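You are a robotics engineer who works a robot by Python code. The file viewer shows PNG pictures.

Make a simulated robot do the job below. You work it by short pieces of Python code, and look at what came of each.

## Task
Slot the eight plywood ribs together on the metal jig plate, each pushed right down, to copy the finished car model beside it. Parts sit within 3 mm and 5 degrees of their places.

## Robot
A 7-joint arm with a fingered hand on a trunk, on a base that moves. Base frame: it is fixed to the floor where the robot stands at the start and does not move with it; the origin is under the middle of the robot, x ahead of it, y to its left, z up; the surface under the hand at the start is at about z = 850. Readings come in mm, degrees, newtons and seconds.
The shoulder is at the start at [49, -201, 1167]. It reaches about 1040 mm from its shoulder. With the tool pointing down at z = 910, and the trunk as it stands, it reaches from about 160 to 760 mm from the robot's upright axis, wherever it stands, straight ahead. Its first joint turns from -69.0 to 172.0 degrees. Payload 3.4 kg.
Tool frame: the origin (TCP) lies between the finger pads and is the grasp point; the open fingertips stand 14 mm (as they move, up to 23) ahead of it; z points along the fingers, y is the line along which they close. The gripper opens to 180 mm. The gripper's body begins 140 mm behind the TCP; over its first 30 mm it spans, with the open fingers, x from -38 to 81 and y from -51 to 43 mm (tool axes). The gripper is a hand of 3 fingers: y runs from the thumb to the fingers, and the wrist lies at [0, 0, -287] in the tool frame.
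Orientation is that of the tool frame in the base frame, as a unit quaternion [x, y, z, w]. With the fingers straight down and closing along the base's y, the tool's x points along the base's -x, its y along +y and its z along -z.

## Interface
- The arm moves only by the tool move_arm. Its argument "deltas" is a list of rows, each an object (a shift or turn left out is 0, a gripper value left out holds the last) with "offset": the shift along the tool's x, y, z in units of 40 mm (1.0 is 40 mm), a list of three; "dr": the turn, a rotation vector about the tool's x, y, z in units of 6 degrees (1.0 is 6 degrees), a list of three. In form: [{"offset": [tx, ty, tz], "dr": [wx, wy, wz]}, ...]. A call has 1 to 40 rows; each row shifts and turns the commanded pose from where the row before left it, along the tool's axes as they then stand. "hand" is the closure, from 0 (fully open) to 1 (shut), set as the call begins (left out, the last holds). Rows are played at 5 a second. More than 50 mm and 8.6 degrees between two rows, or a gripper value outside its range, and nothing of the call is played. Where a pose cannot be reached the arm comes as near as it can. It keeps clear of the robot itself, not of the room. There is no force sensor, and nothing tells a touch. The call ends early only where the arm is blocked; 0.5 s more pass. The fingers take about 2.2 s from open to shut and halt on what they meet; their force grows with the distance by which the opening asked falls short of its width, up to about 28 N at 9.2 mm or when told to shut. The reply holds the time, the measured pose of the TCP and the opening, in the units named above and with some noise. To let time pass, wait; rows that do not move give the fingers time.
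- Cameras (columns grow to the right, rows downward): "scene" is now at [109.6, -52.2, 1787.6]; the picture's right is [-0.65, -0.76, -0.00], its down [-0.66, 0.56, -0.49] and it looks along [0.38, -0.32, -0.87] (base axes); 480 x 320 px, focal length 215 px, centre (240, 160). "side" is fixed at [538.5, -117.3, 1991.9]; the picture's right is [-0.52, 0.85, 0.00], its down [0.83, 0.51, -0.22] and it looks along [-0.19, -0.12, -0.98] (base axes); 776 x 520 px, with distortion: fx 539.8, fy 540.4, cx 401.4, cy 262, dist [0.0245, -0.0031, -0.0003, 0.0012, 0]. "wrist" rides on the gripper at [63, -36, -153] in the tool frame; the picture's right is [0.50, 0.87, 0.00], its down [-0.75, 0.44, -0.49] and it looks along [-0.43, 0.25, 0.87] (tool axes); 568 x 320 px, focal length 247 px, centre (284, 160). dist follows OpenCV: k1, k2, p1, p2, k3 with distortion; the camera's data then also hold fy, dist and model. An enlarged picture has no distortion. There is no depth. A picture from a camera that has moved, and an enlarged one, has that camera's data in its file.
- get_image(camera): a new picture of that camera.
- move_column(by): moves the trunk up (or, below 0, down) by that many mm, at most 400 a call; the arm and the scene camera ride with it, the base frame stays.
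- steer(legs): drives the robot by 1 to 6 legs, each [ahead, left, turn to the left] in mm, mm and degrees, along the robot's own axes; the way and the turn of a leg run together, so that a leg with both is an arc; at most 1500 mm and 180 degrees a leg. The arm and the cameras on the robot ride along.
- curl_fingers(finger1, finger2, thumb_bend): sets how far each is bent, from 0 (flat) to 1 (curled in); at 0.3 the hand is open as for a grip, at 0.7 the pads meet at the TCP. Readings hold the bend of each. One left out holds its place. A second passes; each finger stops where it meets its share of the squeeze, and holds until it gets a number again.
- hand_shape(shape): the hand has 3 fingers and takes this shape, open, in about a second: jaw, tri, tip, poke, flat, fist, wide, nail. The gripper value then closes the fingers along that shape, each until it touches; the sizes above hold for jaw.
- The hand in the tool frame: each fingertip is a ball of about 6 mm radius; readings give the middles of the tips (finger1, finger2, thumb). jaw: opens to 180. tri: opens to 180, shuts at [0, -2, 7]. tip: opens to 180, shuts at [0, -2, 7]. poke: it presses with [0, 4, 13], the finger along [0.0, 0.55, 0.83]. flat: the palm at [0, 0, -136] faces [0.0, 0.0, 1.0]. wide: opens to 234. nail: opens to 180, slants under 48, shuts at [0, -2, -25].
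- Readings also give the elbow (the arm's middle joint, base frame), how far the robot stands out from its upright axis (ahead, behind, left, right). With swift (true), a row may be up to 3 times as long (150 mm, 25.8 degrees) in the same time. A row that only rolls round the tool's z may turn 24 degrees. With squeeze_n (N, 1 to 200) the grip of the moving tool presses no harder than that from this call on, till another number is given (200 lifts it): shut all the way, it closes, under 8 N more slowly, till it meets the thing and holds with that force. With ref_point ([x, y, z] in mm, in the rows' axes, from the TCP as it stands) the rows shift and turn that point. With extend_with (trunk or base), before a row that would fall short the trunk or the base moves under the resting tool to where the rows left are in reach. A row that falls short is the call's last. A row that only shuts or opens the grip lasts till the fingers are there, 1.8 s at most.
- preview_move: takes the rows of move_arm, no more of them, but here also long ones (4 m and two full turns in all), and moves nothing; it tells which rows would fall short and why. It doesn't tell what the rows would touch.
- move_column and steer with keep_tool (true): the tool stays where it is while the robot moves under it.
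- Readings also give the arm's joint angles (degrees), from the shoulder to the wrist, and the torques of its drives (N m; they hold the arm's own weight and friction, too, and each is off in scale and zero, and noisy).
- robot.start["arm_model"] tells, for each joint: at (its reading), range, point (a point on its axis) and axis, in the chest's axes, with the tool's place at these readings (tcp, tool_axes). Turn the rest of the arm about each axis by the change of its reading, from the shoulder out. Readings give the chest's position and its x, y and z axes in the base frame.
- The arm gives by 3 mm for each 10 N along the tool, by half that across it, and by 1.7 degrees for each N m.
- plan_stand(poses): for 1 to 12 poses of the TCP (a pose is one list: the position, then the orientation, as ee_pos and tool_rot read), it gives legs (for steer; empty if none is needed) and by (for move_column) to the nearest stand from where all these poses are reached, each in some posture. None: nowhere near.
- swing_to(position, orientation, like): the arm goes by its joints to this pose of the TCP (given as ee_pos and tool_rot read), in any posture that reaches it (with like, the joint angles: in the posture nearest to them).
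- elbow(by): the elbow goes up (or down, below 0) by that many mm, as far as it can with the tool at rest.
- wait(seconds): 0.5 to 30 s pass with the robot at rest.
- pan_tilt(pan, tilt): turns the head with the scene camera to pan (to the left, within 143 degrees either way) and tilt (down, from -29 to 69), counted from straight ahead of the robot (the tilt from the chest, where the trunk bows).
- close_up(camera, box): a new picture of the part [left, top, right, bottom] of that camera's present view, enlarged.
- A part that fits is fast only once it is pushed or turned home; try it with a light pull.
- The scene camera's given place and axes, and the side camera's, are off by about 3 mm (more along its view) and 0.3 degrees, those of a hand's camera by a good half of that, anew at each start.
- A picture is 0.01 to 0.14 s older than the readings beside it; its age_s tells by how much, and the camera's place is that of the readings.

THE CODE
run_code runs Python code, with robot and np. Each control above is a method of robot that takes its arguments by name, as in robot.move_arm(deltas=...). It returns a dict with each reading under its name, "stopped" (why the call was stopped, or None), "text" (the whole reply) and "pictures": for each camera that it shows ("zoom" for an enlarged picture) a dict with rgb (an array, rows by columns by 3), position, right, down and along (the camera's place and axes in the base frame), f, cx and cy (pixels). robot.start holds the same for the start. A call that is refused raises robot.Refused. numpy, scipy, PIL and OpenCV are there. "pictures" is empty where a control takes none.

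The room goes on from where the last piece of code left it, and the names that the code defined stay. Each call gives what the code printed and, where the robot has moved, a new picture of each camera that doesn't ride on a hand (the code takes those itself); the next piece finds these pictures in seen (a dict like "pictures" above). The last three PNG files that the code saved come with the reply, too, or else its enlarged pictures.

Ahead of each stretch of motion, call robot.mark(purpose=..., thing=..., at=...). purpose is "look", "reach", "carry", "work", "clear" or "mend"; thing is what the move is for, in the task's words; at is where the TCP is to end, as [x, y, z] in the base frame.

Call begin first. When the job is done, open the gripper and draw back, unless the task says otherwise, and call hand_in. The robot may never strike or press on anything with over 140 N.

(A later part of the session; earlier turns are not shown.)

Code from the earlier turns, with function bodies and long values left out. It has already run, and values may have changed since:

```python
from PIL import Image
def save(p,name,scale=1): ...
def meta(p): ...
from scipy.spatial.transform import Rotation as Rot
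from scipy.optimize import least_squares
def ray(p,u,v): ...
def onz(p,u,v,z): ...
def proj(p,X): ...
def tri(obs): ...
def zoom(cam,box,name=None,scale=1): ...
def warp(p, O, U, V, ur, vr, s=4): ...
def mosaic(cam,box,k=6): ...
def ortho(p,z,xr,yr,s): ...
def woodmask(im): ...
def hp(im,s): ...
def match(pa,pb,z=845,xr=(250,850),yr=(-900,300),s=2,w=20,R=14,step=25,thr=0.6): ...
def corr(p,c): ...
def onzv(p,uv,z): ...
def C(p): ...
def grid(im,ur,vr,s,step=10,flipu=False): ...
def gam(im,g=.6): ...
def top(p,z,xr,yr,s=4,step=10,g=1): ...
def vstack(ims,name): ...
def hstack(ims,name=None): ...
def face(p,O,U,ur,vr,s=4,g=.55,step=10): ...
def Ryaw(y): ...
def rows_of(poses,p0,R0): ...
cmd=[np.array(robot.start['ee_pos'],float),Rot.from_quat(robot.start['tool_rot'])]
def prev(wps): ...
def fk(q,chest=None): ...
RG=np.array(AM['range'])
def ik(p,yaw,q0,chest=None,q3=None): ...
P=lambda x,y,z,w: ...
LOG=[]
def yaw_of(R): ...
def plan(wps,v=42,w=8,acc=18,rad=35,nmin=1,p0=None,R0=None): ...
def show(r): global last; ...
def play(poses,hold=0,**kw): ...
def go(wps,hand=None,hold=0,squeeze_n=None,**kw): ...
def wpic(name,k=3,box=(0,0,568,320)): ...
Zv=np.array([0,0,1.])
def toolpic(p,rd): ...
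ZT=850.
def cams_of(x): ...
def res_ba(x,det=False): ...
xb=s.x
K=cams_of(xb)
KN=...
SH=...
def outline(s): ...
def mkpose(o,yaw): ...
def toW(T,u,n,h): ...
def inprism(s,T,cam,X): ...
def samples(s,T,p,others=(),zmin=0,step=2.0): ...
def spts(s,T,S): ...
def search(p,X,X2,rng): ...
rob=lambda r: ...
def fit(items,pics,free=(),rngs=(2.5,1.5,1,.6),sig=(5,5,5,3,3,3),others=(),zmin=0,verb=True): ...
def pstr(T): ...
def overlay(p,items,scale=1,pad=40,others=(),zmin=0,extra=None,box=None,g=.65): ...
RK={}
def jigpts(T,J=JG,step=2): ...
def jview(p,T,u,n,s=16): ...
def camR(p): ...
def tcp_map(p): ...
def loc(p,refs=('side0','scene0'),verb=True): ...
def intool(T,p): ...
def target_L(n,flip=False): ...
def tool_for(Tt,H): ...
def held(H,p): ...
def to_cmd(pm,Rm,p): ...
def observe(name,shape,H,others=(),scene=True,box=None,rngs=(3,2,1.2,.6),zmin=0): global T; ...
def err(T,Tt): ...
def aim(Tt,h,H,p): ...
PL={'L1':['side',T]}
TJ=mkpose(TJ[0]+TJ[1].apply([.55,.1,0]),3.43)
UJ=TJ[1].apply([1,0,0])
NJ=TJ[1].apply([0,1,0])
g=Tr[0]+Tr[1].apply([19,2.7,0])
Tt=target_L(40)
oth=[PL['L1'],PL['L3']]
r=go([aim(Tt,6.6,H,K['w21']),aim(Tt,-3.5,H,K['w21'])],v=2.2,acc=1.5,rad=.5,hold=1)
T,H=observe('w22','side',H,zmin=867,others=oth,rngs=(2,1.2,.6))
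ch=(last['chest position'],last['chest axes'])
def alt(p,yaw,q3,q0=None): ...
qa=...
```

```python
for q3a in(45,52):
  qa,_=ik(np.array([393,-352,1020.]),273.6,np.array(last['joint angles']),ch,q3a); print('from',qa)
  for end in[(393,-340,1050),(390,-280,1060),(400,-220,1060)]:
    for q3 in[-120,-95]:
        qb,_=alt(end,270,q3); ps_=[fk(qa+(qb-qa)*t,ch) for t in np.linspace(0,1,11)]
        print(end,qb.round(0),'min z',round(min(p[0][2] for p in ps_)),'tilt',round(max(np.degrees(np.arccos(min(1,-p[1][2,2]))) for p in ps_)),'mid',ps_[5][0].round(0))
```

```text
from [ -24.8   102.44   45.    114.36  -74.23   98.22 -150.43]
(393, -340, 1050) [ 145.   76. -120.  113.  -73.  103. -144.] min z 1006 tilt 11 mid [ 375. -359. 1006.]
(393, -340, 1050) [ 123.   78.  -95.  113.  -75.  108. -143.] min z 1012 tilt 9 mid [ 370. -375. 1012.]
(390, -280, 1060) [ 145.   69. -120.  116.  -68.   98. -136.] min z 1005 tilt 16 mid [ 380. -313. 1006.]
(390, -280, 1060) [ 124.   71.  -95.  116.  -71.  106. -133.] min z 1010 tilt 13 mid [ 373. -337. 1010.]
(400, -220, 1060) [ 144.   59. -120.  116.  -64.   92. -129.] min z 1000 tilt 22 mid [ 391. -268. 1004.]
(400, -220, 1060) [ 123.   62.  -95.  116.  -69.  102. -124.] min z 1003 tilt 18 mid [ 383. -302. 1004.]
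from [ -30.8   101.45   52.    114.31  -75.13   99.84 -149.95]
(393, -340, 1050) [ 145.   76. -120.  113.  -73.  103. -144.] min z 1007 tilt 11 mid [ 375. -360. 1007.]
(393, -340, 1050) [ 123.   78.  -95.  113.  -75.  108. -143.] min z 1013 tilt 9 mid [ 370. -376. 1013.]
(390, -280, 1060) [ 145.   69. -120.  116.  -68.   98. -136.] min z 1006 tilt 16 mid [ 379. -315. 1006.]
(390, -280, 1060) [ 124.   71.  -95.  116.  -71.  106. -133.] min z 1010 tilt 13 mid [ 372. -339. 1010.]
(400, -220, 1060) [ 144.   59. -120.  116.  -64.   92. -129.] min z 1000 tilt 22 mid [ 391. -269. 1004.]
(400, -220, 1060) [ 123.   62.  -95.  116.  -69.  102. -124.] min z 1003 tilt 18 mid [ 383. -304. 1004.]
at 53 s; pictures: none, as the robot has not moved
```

```python
robot.mark(purpose='clear',thing='reversed side rib',at=[395,-353,1020])
c0,R0=cmd[0].copy(),cmd[1]
r=play([(c0+Zv*1.5,R0),(c0+Zv*2.3,R0)])
r=play([(c0+Zv*2.3+NJ*d,R0) for d in(0,.5,1.3,2)],hold=1,hand=0.87)
up=cmd[0].copy(); up[2]=1020
r=go([(up,R0)],v=30,acc=7)
robot.mark(purpose='reach',thing='tallest cross rib',at=[541,27,951])
r=robot.swing_to(position=[390,-280,1060],orientation=[float(v) for v in Ryaw(270).as_quat()],like=[124,71,-95,116,-71,106,-133])
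cmd=[np.array([390,-280,1060.]),Ryaw(270)]; show(r)
K['w23']=loc(wpic('w23',2)); print(tcp_map(K['w23'])[0])
K['s23']=loc(mosaic('scene',[195,140,310,240]))
Ts=fit([PL['L1'],PL['L3'],PL['L2']],[K['s23'],K['w23']],zmin=867,rngs=(1.5,1,.6))
for t,n in zip(Ts,(-40,0,40)): err(t,target_L(n))
overlay(K['s23'],[[a[0],t] for a,t in zip([PL['L1'],PL['L3'],PL['L2']],Ts)],2,pad=60,zmin=866).save('b.png')
r=prev([(541,27,1000,268.65),(541,27,951,268.65),(541,27,1080,268.65),(349,-335,1080,183.4),(349,-335,975,183.4),(349,-335,1020,183.4),(360,31,1000,268.65),(360,31,900,268.65),(360,31,990,268.65),(342,-231,990,183.4),(342,-231,925,183.4)])
```

```text
t 53.4 stopped None ee [389.8, -351.9, 948.7] ee-cmd [-3.39  1.6   1.73] rot err [-0.02 -0.01  0.1 ] yaw -86.0
  w 8.0 tips [[2.7, 4.0, 6.1], [-2.8, 3.9, 5.1], [-0.1, -7.7, 4.9]] q [-34.2, 95.9, 48.1, 119.7, -81.8, 92.5, -149.7] chest [29.6, -7.6, 1169.6]
t 55.4 stopped None ee [392.0, -352.9, 948.8] ee-cmd [-3.18  0.48  1.83] rot err [-0.02 -0.01  0.1 ] yaw -86.0
  w 23.6 tips [[15.1, 9.0, 6.6], [-14.7, 9.5, 7.5], [0.0, -18.7, 7.1]] q [-34.3, 96.1, 48.0, 119.5, -81.8, 92.2, -149.8] chest [31.2, -6.2, 1169.9]
t 57.3 stopped None ee [393.5, -351.4, 1020.8] ee-cmd [-1.68  1.98  0.8 ] rot err [-0.02 -0.01  0.1 ] yaw -86.0
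  w 23.6 tips [[15.1, 9.0, 6.6], [-14.7, 9.5, 7.5], [0.0, -18.7, 7.1]] q [-31.5, 99.0, 55.1, 115.9, -75.4, 100.1, -149.7] chest [31.2, -6.2, 1169.7]
t 63.7 stopped None ee [391.0, -280.4, 1060.4] ee-cmd [ 1.  -0.4  0.4] rot err [ 0.    0.16 -0.16] yaw -90.16
  w 23.8 tips [[15.1, 9.0, 6.6], [-14.7, 9.5, 7.5], [0.0, -18.7, 7.1]] q [-7.3, 123.6, 23.9, 117.7, -57.3, 82.3, -143.7] chest [31.2, -6.4, 1170.2]
  loc wrist 542 [ 2.23  0.98  0.48 -0.12  0.03 -0.11] res [0.03 0.39] sd [0.06 0.08 0.06]
[ 390.77 -280.06 1059.99]
  loc scene 283 [-0.25 -1.12 -0.33 -0.06  0.01 -0.02] res [0.02 0.15] sd [0.39 0.67 0.15]
  fit [(0, 0, 499, 501, 0.12), (0, 1, 314, 314, 0.06), (1, 0, 535, 542, 0.14), (1, 1, 350, 358, 0.19), (2, 0, 476, 490, 0.12), (2, 1, 376, 394, 0.13)]
 off target (u,n,h) [ 0.17 -0.13  0.11] turn about (u,n,h) [-0.13  0.11  0.02]
 off target (u,n,h) [ 0.04 -0.42  0.56] turn about (u,n,h) [-0.24  0.27 -0.  ]
 off target (u,n,h) [-0.06 -0.35  0.18] turn about (u,n,h) [0.18 0.09 0.05]
would fall short: row 1, 2, 3, 4, 7, 8, 9, 10 (row 1: joint 1, 2 at its end (1 is at the shoulder); short by 92.0 mm and 0.0 degrees; another posture of the arm reaches the last pose; with extend_with the robot looks for a place from which the rows are in reach)
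fingertips at the last pose, as now bent (base frame): [[358.0, -239.0, 918.0], [328.0, -241.0, 918.0], [341.0, -213.0, 918.0]]
at 64 s; pictures: scene, side, b.png
```

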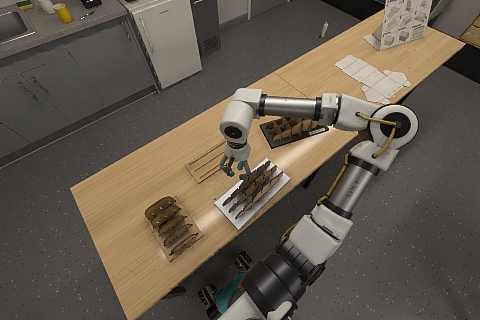

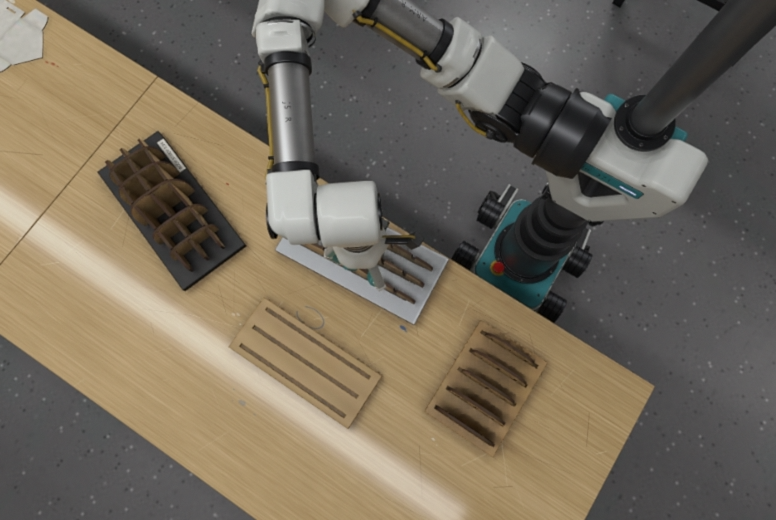

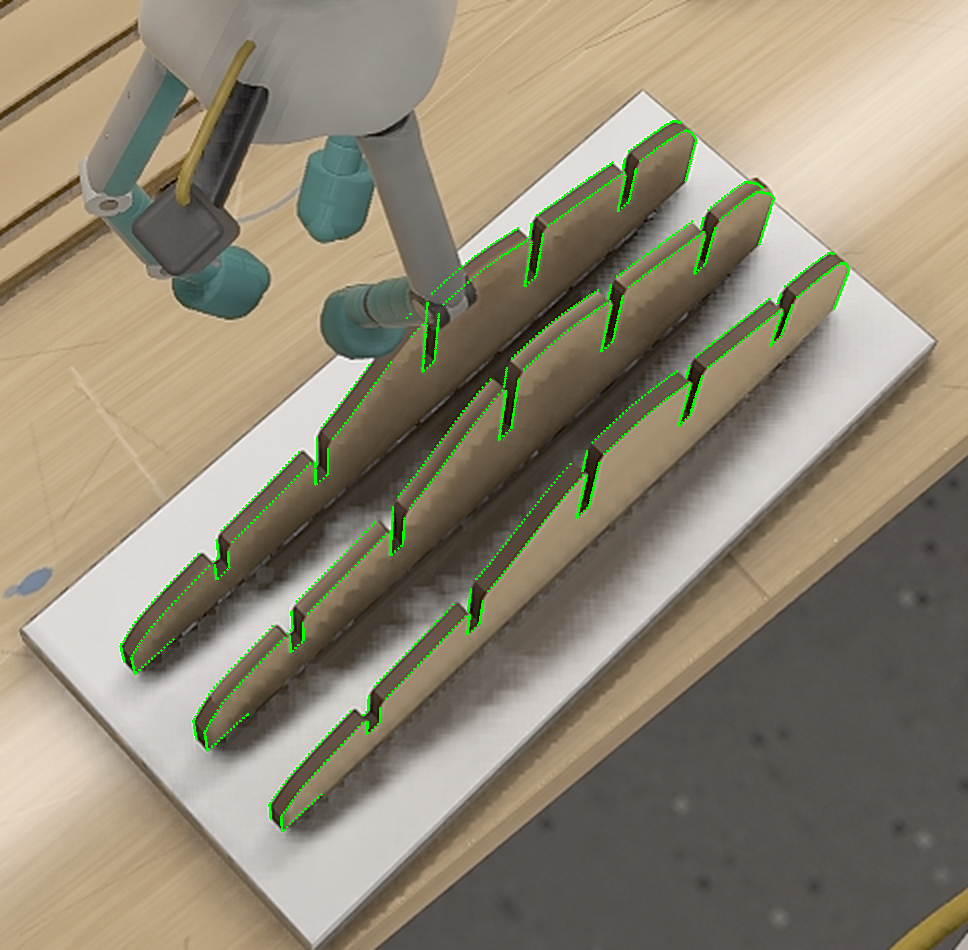

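```python
p=zoom('scene',[150,235,270,320],'leg',2); p['cam']='scene'; p=corr(p,xb[6:12])
Image.fromarray(gam(p['rgb'],.5)).resize((960,640),Image.LANCZOS).save('leg.png')
ch=(last['chest position'],last['chest axes'])
for s_ in(150,180,210):
    print('shift',s_)
    for tgt in[(541,28,951,268.6),(541,28,1080,268.6),(448,30,924,268.6),(360,31,900,268.6),(360,31,990,268.6),(342,-231,925,183.4),(349,-335,1080,183.4),(355,-443,940,183.4)]:
        ok=[]
        for q3 in range(0,81,10):
            q,e=ik(np.array(tgt[:3])-[0,s_,0],tgt[3],np.array([-30,125,q3,110,-65,80,-120. if tgt[3]>200 else -60]),ch,q3)
            if e<1 and ((q>RG[:,0]+2)&(q<RG[:,1]-2)).all(): ok.append((q3,int(q[0]),int(q[1])))
        print('  ',tgt,ok)
```

```text
shift 150
   (541, 28, 951, 268.6) [(60, -56, 143), (70, -63, 140)]
   (541, 28, 1080, 268.6) [(70, -51, 143), (80, -57, 142)]
   (448, 30, 924, 268.6) [(50, -48, 140), (60, -55, 137), (70, -63, 135)]
   (360, 31, 900, 268.6) [(40, -39, 143), (50, -47, 138), (60, -55, 134)]
   (360, 31, 990, 268.6) [(40, -26, 142), (50, -34, 137), (60, -42, 134), (70, -51, 131), (80, -59, 130)]
   (342, -231, 925, 183.4) [(20, 2, 75), (30, -12, 81), (40, -23, 83), (50, -34, 84), (60, -45, 85), (70, -56, 85)]
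   (349, -335, 1080, 183.4) []
   (355, -443, 940, 183.4) [(60, -33, 75), (70, -47, 77), (80, -60, 78)]
shift 180
   (541, 28, 951, 268.6) [(50, -49, 142), (60, -56, 139), (70, -63, 137)]
   (541, 28, 1080, 268.6) [(50, -38, 144), (60, -44, 141), (70, -51, 139), (80, -57, 138)]
   (448, 30, 924, 268.6) [(40, -40, 140), (50, -48, 135), (60, -55, 132), (70, -63, 130)]
   (360, 31, 900, 268.6) [(30, -32, 143), (40, -39, 136), (50, -47, 131), (60, -55, 128)]
   (360, 31, 990, 268.6) [(30, -19, 141), (40, -26, 135), (50, -34, 131), (60, -42, 128), (70, -51, 126), (80, -59, 125)]
   (342, -231, 925, 183.4) [(40, -20, 78), (50, -32, 80), (60, -43, 82), (70, -55, 82)]
   (349, -335, 1080, 183.4) []
   (355, -443, 940, 183.4) [(60, -32, 76), (70, -47, 77), (80, -60, 78)]
shift 210
   (541, 28, 951, 268.6) [(40, -43, 142), (50, -49, 138), (60, -56, 135), (70, -63, 133)]
   (541, 28, 1080, 268.6) [(40, -32, 144), (50, -38, 140), (60, -44, 138), (70, -51, 136), (80, -57, 135)]
   (448, 30, 924, 268.6) [(30, -34, 140), (40, -40, 135), (50, -47, 130), (60, -55, 127), (70, -63, 125)]
   (360, 31, 900, 268.6) [(20, -26, 143), (30, -32, 135), (40, -39, 129), (50, -47, 125), (60, -55, 122)]
   (360, 31, 990, 268.6) [(20, -12, 142), (30, -19, 134), (40, -26, 129), (50, -34, 125), (60, -42, 122), (70, -51, 120), (80, -59, 120)]
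   (342, -231, 925, 183.4) [(40, -16, 73), (50, -29, 77), (60, -42, 79), (70, -53, 80)]
   (349, -335, 1080, 183.4) []
   (355, -443, 940, 183.4) [(60, -32, 76), (70, -46, 78), (80, -60, 79)]
at 64 s; pictures: leg.png
```

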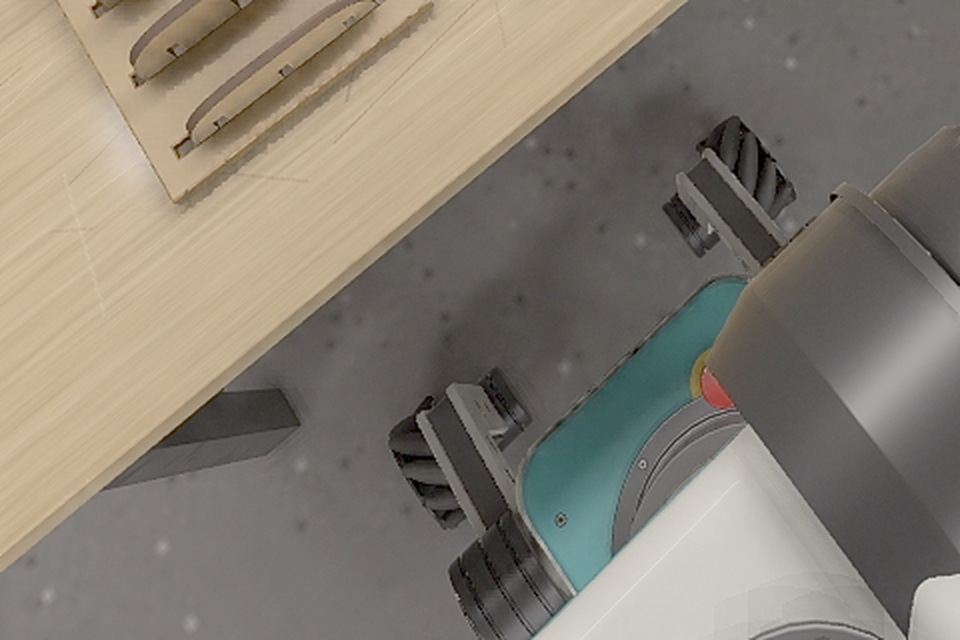

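```python
print('leg foot',[onz(p,u/2,v/2,0).round(0) for u,v in((282,390),(300,424),(265,455))])
print('wheel',[onz(p,u/2,v/2,z).round(0) for u,v,z in((388,440,60),(410,412,60),(430,398,60),(450,383,130),(738,117,60),(700,147,60))])
for s_ in(140,165,190):
    print('shift',s_)
    W=[]
    for (x,y,zt),(jx,jy,zj) in zip([(541,27,951),(495,28,940),(450,29,924),(405,30,911),(360,31,900)],[(349,-335,1071),(352,-390,1052),(355,-443,1020),(345,-281,1005),(342,-231,972)]):
        W+=[(x,y-s_,1000,268.65),(x,y-s_,zt,268.65),(x,y-s_,zt+70,268.65),(jx,jy-s_,zj,183.4),(jx,jy-s_,zt+20,183.4),(jx,jy-s_,1010,183.4)]
    prev(W)
Image.new('RGB',(8,8)).save('z.png')
```

```text
leg foot [array([349., 272.,   0.]), array([315., 274.,   0.]), array([315., 313.,   0.])]
wheel [array([246., 209.,  60.]), array([251., 181.,  60.]), array([249., 161.,  60.]), array([241., 132., 130.]), array([ 249., -211.,   60.]), array([ 252., -165.,   60.])]
shift 140
Traceback (most recent call last):
  File "code45", line 9, in <module>
    prev(W)
    ~~~~^^^
  File "code12", line 11, in prev
    r=robot.preview_move(deltas=rows_of([(np.array(w[:3],float),Ryaw(w[3])) for w in wps],*cmd)); print(r['text']); return r
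Refused: row 22 goes too far
at 64 s; pictures: scene, side
```

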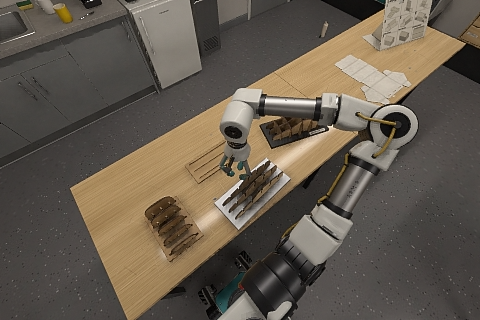

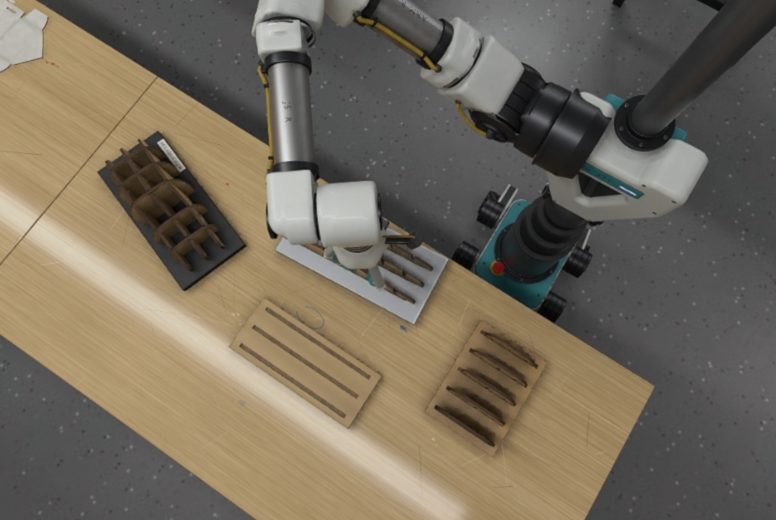

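```python
for s_ in(140,170,200):
    print('shift',s_)
    for (x,y,zt),(jx,jy,zj) in zip([(541,27,951),(495,28,940),(450,29,924),(405,30,911),(360,31,900)],[(349,-335,1071),(352,-390,1060),(355,-443,1044),(345,-281,1005),(342,-231,972)]):
        W=[(x,y-s_,1000,268.65),(x,y-s_,zt,268.65),(x,y-s_,zt+70,268.65),(jx,jy-s_,zj,183.4),(jx,jy-s_,zt+20,183.4),(jx,jy-s_,1010,183.4)]
        print('  ',x,robot.preview_move(deltas=rows_of([(np.array(w[:3],float),Ryaw(w[3])) for w in W],*cmd))['text'].split('\n')[0])
Image.new('RGB',(8,8)).save('z.png')
```

```text
shift 140
   541 every row is in reach
   495 every row is in reach
   450 would fall short: row 4 (row 4: joint 1, 6 at its end (1 is at the shoulder); short by 53.0 mm and 10.0 degrees; another posture of the arm reaches the last pose; with extend_with the robot looks for a place from which the rows are in reach)
   405 every row is in reach
   360 every row is in reach
shift 170
   541 every row is in reach
   495 every row is in reach
   450 every row is in reach
   405 every row is in reach
   360 every row is in reach
shift 200
   541 every row is in reach
   495 every row is in reach
   450 every row is in reach
   405 every row is in reach
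   360 every row is in reach
at 64 s; pictures: scene, side, z.png
```

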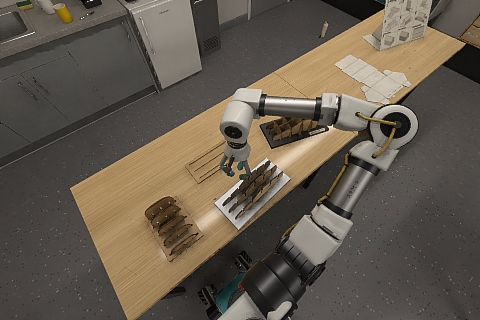

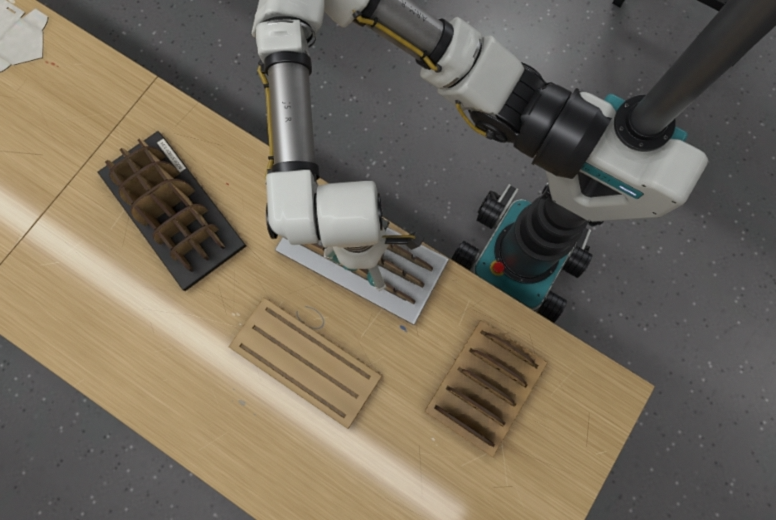

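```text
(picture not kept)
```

```python
robot.mark(purpose='reach',thing='tallest cross rib',at=[541,27,951])
r=robot.steer(legs=[[0,185,0]]); cmd=[np.array(r['ee_pos'],float),Rot.from_quat(r['tool_rot'])]; show(r); print(r['robot x, y, heading'])
K['w24']=loc(wpic('w24',3)); pm,Rm=tcp_map(K['w24']); print(pm,yaw_of(Rm),Rm.apply([0,0,1]))
CR=[RK['C%d'%i] for i in range(5)]
overlay(K['w24'],CR+[PL['L1'],PL['L3'],PL['L2']],1,zmin=866).save('a.png')
K['d24']=corr(mosaic('side',[255,170,470,335]),xb[:6])
K['s24']=loc(mosaic('scene',[240,90,370,200]))
overlay(K['s24'],[PL['L1'],PL['L3'],PL['L2']],2,zmin=866).save('b.png')
```

```text
t 65.9 stopped None ee [390.4, -93.7, 1060.9] ee-cmd [0. 0. 0.] rot err [0. 0. 0.] yaw -90.16
  w 23.8 tips [[15.1, 9.0, 6.6], [-14.7, 9.5, 7.5], [0.0, -18.7, 7.1]] q [-7.3, 123.7, 23.9, 117.7, -57.3, 82.3, -143.6] chest [31.4, 180.9, 1170.8]
[-1.9, 186.0, -0.4]
  loc wrist 549 [ 1.59  1.13 -0.49 -0.09 -0.05 -0.1 ] res [0.03 0.25] sd [0.06 0.05 0.05]
[ 389.71  -93.83 1059.98] -90.08515074149439 [-0. -0. -1.]
  loc scene 240 [ 0.32  0.62 -0.21  0.01  0.   -0.  ] res [0.02 0.17] sd [0.55 0.52 0.32]
at 66 s; pictures: scene, side, a.png, b.png
```

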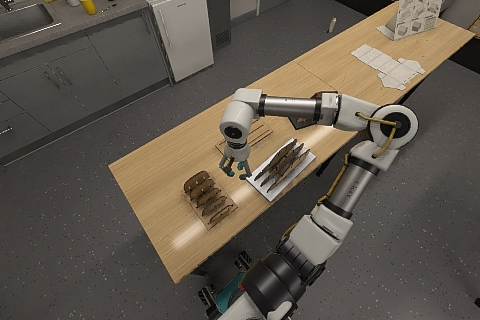

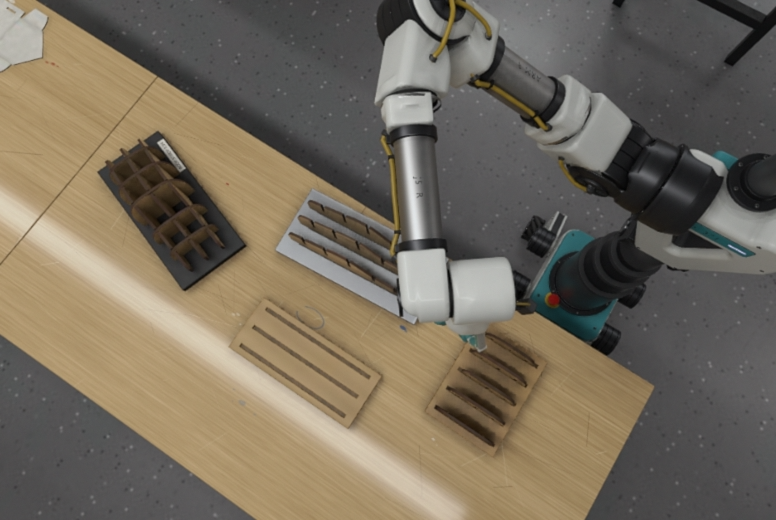

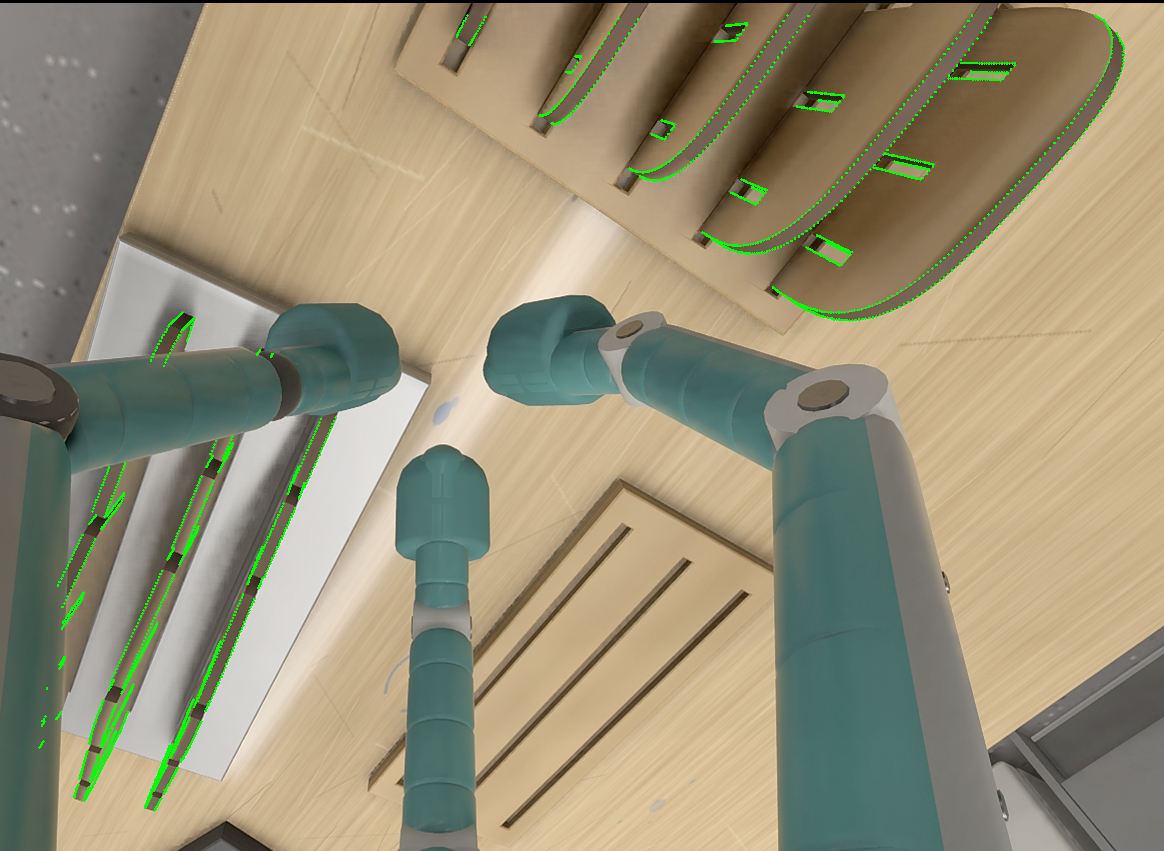

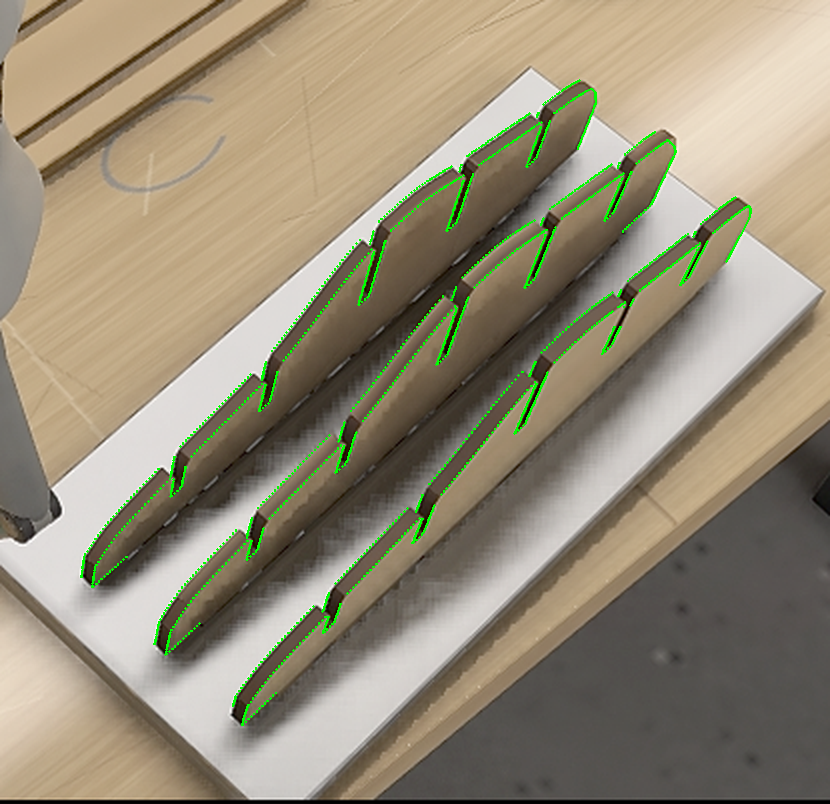

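```python
LK=['L1','L3','L2']
Ts=fit([PL[k] for k in LK],[K['s24'],K['d24'],K['w24']],zmin=867,rngs=(1.2,.8,.6))
for k,t,n in zip(LK,Ts,(-40,0,40)): err(t,target_L(n)); PL[k][1]=t
its=[[n,[np.r_[T_[0][:2],854.],Rot.from_euler('z',T_[1].as_euler('ZYX')[0])]] for n,T_ in CR]
Ts=fit(its,[K['scene0'],K['side0'],K['w1'],K['w24'],K['w18']],zmin=864,rngs=(1.5,1,.6),sig=(3,3,.01,.3,.01,1),free=[('c%d'%i,k,s) for i in range(5) for k,s in(('a',1),('H',1),('n',.5),('m',.5),('sb',1))])
for i,t in enumerate(Ts): RK['C%d'%i][1]=t; print(pstr(t),{k:np.round(v,2) for k,v in SH['c%d'%i].items() if k in('a','H','n','m','sb')})
def reachC(i,via,OFF,hand=0.84):
    global g
    Tr=RK['C%d'%i][1]; g=Tr[0]+Tr[1].apply([0,2.0,0]); g[2]=854+SH['c%d'%i]['H']-2.5; Rg=Ryaw(268.67)
    robot.mark(purpose='reach',thing=CN[i],at=list(g))
    ps=plan(via+[(g+OFF+Zv*50,Rg),(g+OFF+Zv*18,Rg)],v=42,acc=12,rad=22)[:-1]
    ps+=plan([(g+OFF,Rg)],v=9,acc=7,p0=ps[-1][0],R0=ps[-1][1])
    t=robot.preview_move(deltas=rows_of(ps,*cmd))['text'].split('\n')[0]; print(len(ps),t)
    assert t.startswith('every')
    return play(ps,hand=hand)
CN=['nose cross rib','bonnet cross rib','tail cross rib','rear cabin cross rib','tallest cross rib']
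OFF=cmd[0]-pm; print(OFF)
r=reachC(4,[],OFF)
K['w25']=loc(wpic('w25')); print(tcp_map(K['w25'])[0],g)
overlay(K['w25'],[RK['C4'],RK['C3']],1.2,zmin=863).save('a.png')
```

```text
fit [(0, 0, 462, 464, 0.1), (0, 1, 394, 539, 0.07), (0, 2, 152, 168, 0.09), (1, 0, 497, 503, 0.15), (1, 1, 406, 558, 0.07), (1, 2, 427, 440, 0.19), (2, 0, 483, 483, 0.12), (2, 1, 465, 528, 0.07), (2, 2, 439, 444, 0.17)]
 off target (u,n,h) [ 0.25 -0.03 -0.14] turn about (u,n,h) [-0.05  0.06  0.  ]
 off target (u,n,h) [ 0.03 -0.32  0.28] turn about (u,n,h) [-0.17  0.15 -0.01]
 off target (u,n,h) [-0.06 -0.46 -0.18] turn about (u,n,h) [0.02 0.09 0.01]
  fit [(0, 0, 166, 166, 0.06), (0, 1, 173, 174, 0.07), (0, 2, 10, 10, 0.12), (0, 3, 23, 23, 0.12), (0, 4, 8, 8, 0.17), (1, 0, 218, 218, 0.13), (1, 1, 217, 217, 0.06), (1, 2, 66, 71, 0.23), (1, 3, 83, 84, 0.05), (1, 4, 33, 33, 0.11), (2, 0, 266, 266, 0.18), (2, 1, 245, 252, 0.09), (2, 2, 152, 154, 0.19), (2, 3, 155, 156, 0.07), (3, 0, 333, 333, 0.13), (3, 1, 304, 307, 0.08), (3, 2, 198, 198, 0.09), (3, 3, 227, 227, 0.11), (3, 4, 98, 98, 0.13), (4, 0, 371, 373, 0.15), (4, 1, 242, 242, 0.11), (4, 2, 227, 227, 0.11), (4, 3, 336, 336, 0.1), (4, 4, 138, 138, 0.1)]
[357.58  31.52 854.  ] yaw -1.33 pitch -0.00 roll -0.15 {'a': np.float64(56.0), 'H': np.float64(48.7), 'n': np.float64(3.71), 'm': np.float64(3.38), 'sb': array([22.31, 25.06])}
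[402.67  30.52 854.  ] yaw -1.36 pitch -0.00 roll -0.08 {'a': np.float64(62.03), 'H': np.float64(60.21), 'n': np.float64(3.82), 'm': np.float64(3.33), 'sb': array([28.75, 31.06])}
[447.62  29.52 854.  ] yaw -1.33 pitch -0.00 roll -0.19 {'a': np.float64(58.99), 'H': np.float64(72.92), 'n': np.float64(3.44), 'm': np.float64(3.41), 'sb': array([34.36, 37.4 ])}
[492.67  28.51 854.  ] yaw -1.30 pitch 0.00 roll -0.09 {'a': np.float64(62.92), 'H': np.float64(89.04), 'n': np.float64(3.29), 'm': np.float64(3.59), 'sb': array([42.51, 45.56])}
[537.61  27.51 854.  ] yaw -1.28 pitch 0.00 roll -0.01 {'a': np.float64(64.98), 'H': np.float64(99.3), 'n': np.float64(3.34), 'm': np.float64(3.5), 'sb': array([47.58, 50.71])}
[0.69 0.13 0.92]
12 every row is in reach
t 68.8 stopped None ee [538.2, 26.0, 951.7] ee-cmd [-2.1  -1.6  -0.01] rot err [-0.08  0.08  0.2 ] yaw -91.13
  w 29.2 tips [[18.1, 9.6, 7.7], [-18.6, 9.9, 6.5], [-0.4, -21.5, 7.3]] q [-46.5, 143.3, 45.3, 97.3, -61.2, 69.6, -135.7] chest [32.7, 180.7, 1172.6]
  loc wrist 451 [ 2.7   0.87 -0.25 -0.09 -0.09 -0.12] res [0.03 0.26] sd [0.07 0.06 0.03]
[538.72  26.22 950.39] [539.61  27.47 950.8 ]
at 69 s; pictures: scene, side, a.png
```

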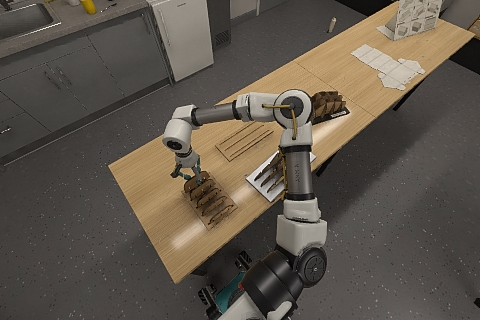

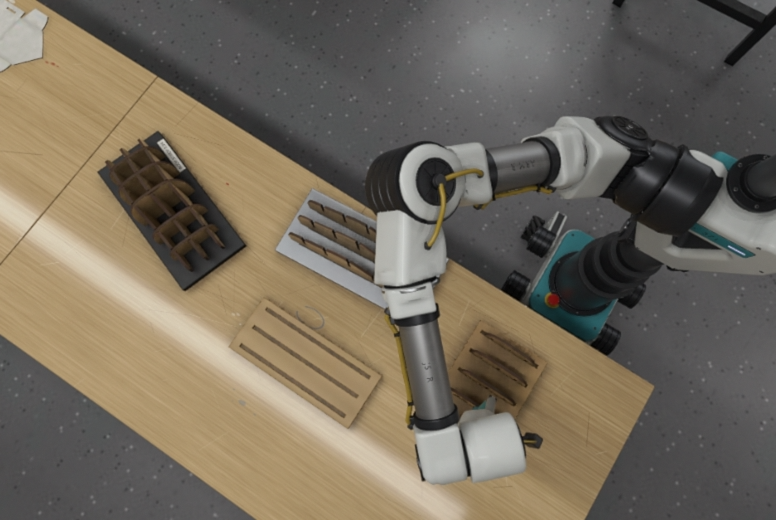

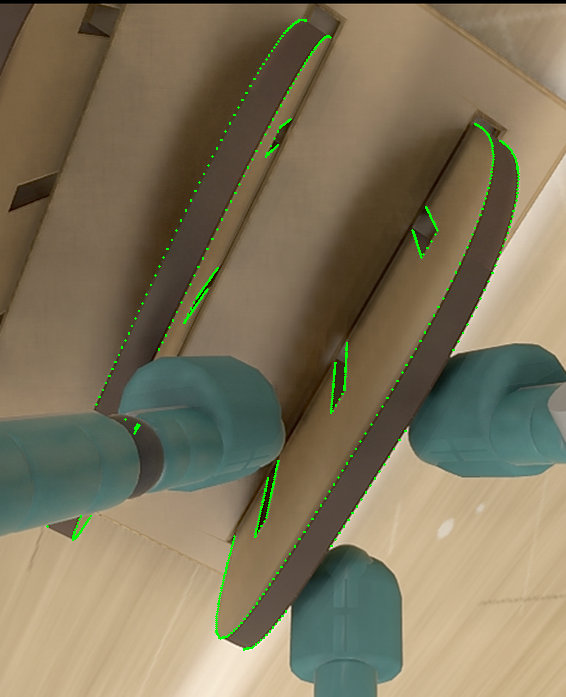

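```python
ST=[-105,-55,108,55,0]
def target_C(i): return mkpose(TJ[0]+UJ*(ST[i]+.07)-NJ*.27,3.43-90)
def topL(u): return float(np.interp(u,KN,SH['mid']['kh']))
def gripC(i,nm):
    global H,T
    play([],hold=1,hand=1.0)
    K[nm]=loc(wpic(nm,2))
    T,=fit([RK['C%d'%i]],[K[nm]],zmin=863,rngs=(2,1.2,.6),others=[RK['C%d'%j] for j in range(i)][-1:]); print(pstr(T)); H=intool(T,K[nm]); print(H[0],H[1].as_euler('xyz',degrees=True))
def carryC(i,hov,via,OJ):
    global Tt
    Tt=target_C(i); pm,Rm=tool_for([Tt[0]+Zv*hov,Tt[1]],H)
    robot.mark(purpose='carry',thing=CN[i],at=list(pm-Zv*(hov-17)))
    pc,Rc=pm+OJ,Ryaw(yaw_of(Rm)); c0=cmd[0].copy()
    ps=[(c0+Zv*d,cmd[1]) for d in(3,9,18)]
    ps+=plan(via(c0,pc,Rc)+[(pc,Rc)],v=38,w=7.5,acc=10,rad=30,p0=ps[-1][0])
    t=robot.preview_move(deltas=rows_of(ps,*cmd))['text'].split('\n')[0]; print(len(ps),t,pc)
    assert t.startswith('every')
    return play(ps,hold=1)
SB=[240,90,370,200]
gripC(4,'w26')
r=carryC(4,107,lambda c0,pc,Rc:[(c0+Zv*55,cmd[1]),([470,-140,1075],Ryaw(228)),(pc+[14,40,12],Ryaw(186))],np.array([1.5,1.0,0]))
oth=[PL[k] for k in LK]
T,H=observe('w27','c4',H,others=oth,rngs=(6,4,3,2,1.2,.6),box=[240,70,370,200]); err(T,Tt)
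overlay(K['w27'],[['c4',T]]+oth,1.1,pad=60,zmin=866).save('a.png'); overlay(K['w27s'],[['c4',T]]+oth,2,pad=60,zmin=866).save('b.png')
```

```text
t 70.2 stopped None ee [538.2, 25.9, 951.5] ee-cmd [-2.1  -1.7  -0.21] rot err [-0.16  0.16  0.2 ] yaw -91.13
  w 5.8 tips [[2.6, 3.6, 6.0], [-3.4, 3.2, 6.1], [-0.4, -8.5, 6.5]] q [-46.5, 143.3, 45.3, 97.3, -61.2, 69.6, -135.7] chest [32.7, 180.7, 1172.6]
  loc wrist 403 [ 2.58  0.93 -0.23 -0.07 -0.09 -0.12] res [0.03 0.33] sd [0.07 0.06 0.03]
  fit [(0, 0, 260, 262, 0.06)]
  sd [0.17 0.11 0.32 0.09 0.31 0.05]
[537.8   27.06 854.34] yaw -1.65 pitch -0.01 roll 1.67
[ 0.89 -0.57 95.93] [-178.13   -0.01 -179.49]
20 every row is in reach [ 349.35 -338.43 1068.86]
t 75.7 stopped None ee [347.7, -339.3, 1067.7] ee-cmd [-1.65 -0.87 -1.16] rot err [-0.23  0.11  0.18] yaw -175.87
  w 6.4 tips [[2.6, 3.6, 6.0], [-2.2, 3.5, 5.1], [-0.1, -8.2, 4.9]] q [42.9, 108.7, -23.3, 100.8, -72.8, 102.1, -91.1] chest [32.3, 177.5, 1171.1]
  loc wrist 94 [ 2.62 -1.08 -0.74 -0.05 -0.04  0.  ] res [0.02 0.14] sd [0.33 0.27 0.22]
  fit [(0, 0, 302, 302, 0.04)]
  sd [0.09 0.06 0.21 0.05 0.16 0.04]
 wrist [ 348.9  -335.54  971.82] yaw -86.76 pitch -0.36 roll -1.57
  loc scene 406 [ 0.37  0.11 -0.45 -0.01 -0.   -0.  ] res [0.02 0.17] sd [0.32 0.27 0.17]
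  fit [(0, 0, 298, 304, 0.08), (0, 1, 409, 422, 0.15)]
  sd [0.07 0.05 0.14 0.05 0.12 0.04]
 both  [ 349.04 -335.51  973.31] yaw -86.69 pitch -0.31 roll -1.40
 in hand [ 0.78 -5.16 93.34] [ 178.38    0.3  -179.25] tcp [ 348.63 -340.35 1066.67] cmd [ 349.35 -338.43 1068.86]
 off target (u,n,h) [ -0.55  -0.14 107.31] turn about (u,n,h) [-1.41 -0.31 -0.13]
at 76 s; pictures: scene, side, a.png, b.png
```

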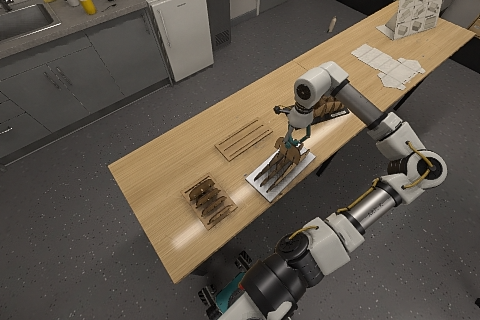

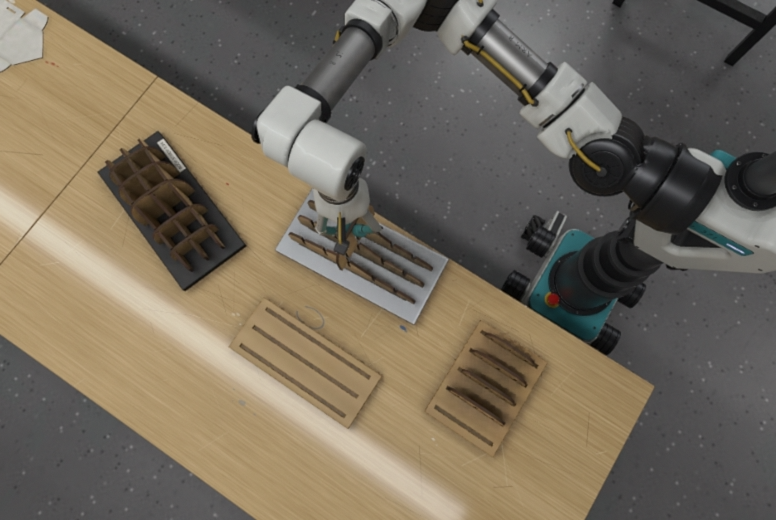

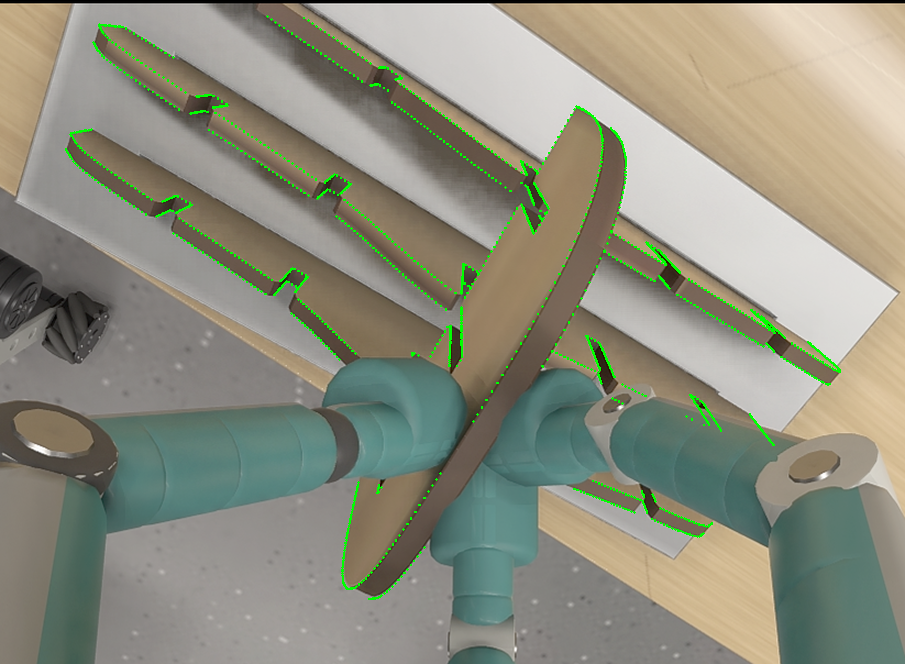

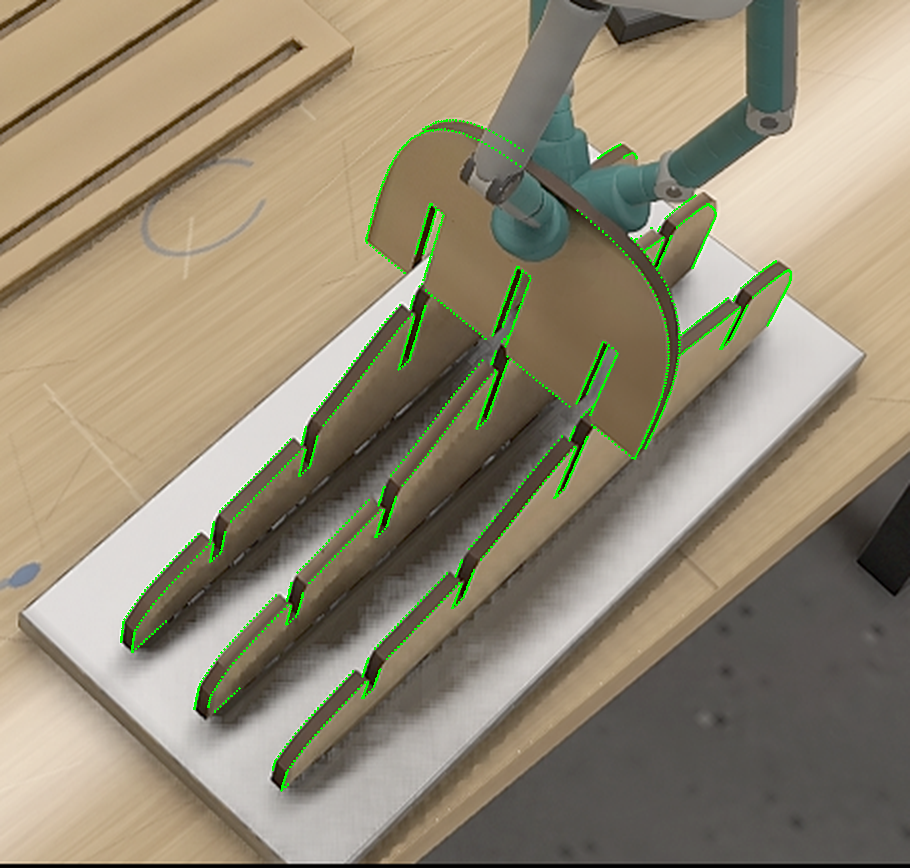

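```python
def loc2(p,items,occ=(),rngs=(1.8,1,.6)):
    """refine a located picture on the edges of ribs already set, plus the table"""
    ms=[(K[k],match(K[k],p,z=ZT,R=3,step=14,w=12,xr=(250,800),yr=(-750,300))) for k in('side0','scene0')]; ms=[(a,m) for a,m in ms if m]
    A=np.concatenate([onzv(a,[t[0] for t in m],ZT) for a,m in ms]); uv=np.array([t[1] for a,m in ms for t in m]); x=np.zeros(6)
    for rng in rngs:
        q=corr(p,x);ob=[]
        for i,(n,T_) in enumerate(items):
            oth=[(SH[m],T2) for j,(m,T2) in enumerate(list(items)+list(occ)) if j!=i]
            S=samples(SH[n],T_,q,oth,867)
            if len(S)<3: continue
            X,X2=spts(SH[n],T_,S);qq,nn,ok,sc=search(q,X,X2,rng);ob.append((X[ok],qq[ok],nn[ok],sc[ok]))
        for k in('lg','hm'):
            if k in q:p[k]=q[k]
        X,qq,nn,sc=[np.concatenate(a) for a in zip(*ob)]
        def f(x,det=False):
            c=corr(p,x);e=((proj(c,X)-qq)*nn).sum(1);t=(onzv(c,uv,ZT)-A)[:,:2]
            return (e/sc,t) if det else np.r_[x/[2,2,2,.15,.15,.15],rob(e/(.35+rng*.2*sc))*.6,rob((t/[.15,.5]).ravel())*.5]
        s=least_squares(f,x);x=s.x
    e,t=f(x,True);print('  loc2',p['cam'],len(e),len(uv),x,'res',np.median(np.abs(e)).round(2),np.median(np.abs(t),0))
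    return corr(p,x)
def refine(name,shape,T,others,zmin=0):
    pics=[]
    for k in(name,name+'s'):
        if k in K: K[k]=loc2(K[k],others,[[shape,T]]); pics.append(K[k])
    for p in pics:
        T1,=fit([[shape,T]],[p],rngs=(1.5,1,.6),others=others,zmin=zmin,verb=False); print('  ',p['cam'],pstr(T1))
    T,=fit([[shape,T]],pics,rngs=(1.5,1,.6),others=others,zmin=zmin); print(' both ',pstr(T))
    H2=intool(T,K[name]); print(' in hand',H2[0],H2[1].as_euler('xyz',degrees=True),'tcp',tcp_map(K[name])[0],'cmd',cmd[0])
    return T,H2
T,H=refine('w27','c4',T,oth); err(T,Tt)
overlay(K['w27'],[['c4',T]],2.2,pad=60,zmin=866).save('a.png'); overlay(K['w27s'],[['c4',T]],4.5,pad=25,zmin=866).save('b.png')
```

```text
loc2 wrist 969 132 [ 0.5   0.16 -0.38 -0.01 -0.07 -0.05] res 0.06 [0.03 0.09]
  loc2 scene 1036 545 [-0.21  0.12 -0.04  0.    0.01 -0.  ] res 0.12 [0.02 0.18]
   wrist [ 348.99 -335.66  972.25] yaw -86.75 pitch -0.41 roll -1.64
   scene [ 349.8  -336.68  971.49] yaw -86.57 pitch -0.18 roll -1.39
  fit [(0, 0, 304, 304, 0.07), (0, 1, 409, 422, 0.13)]
  sd [0.07 0.05 0.13 0.04 0.12 0.04]
 both  [ 349.1  -335.62  972.83] yaw -86.71 pitch -0.41 roll -1.57
 in hand [ 0.76 -5.17 94.25] [ 178.28    0.35 -179.22] tcp [ 348.8  -340.58 1067.09] cmd [ 349.35 -338.43 1068.86]
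 off target (u,n,h) [ -0.61  -0.03 106.83] turn about (u,n,h) [-1.57 -0.41 -0.15]
at 76 s; pictures: a.png, b.png
```

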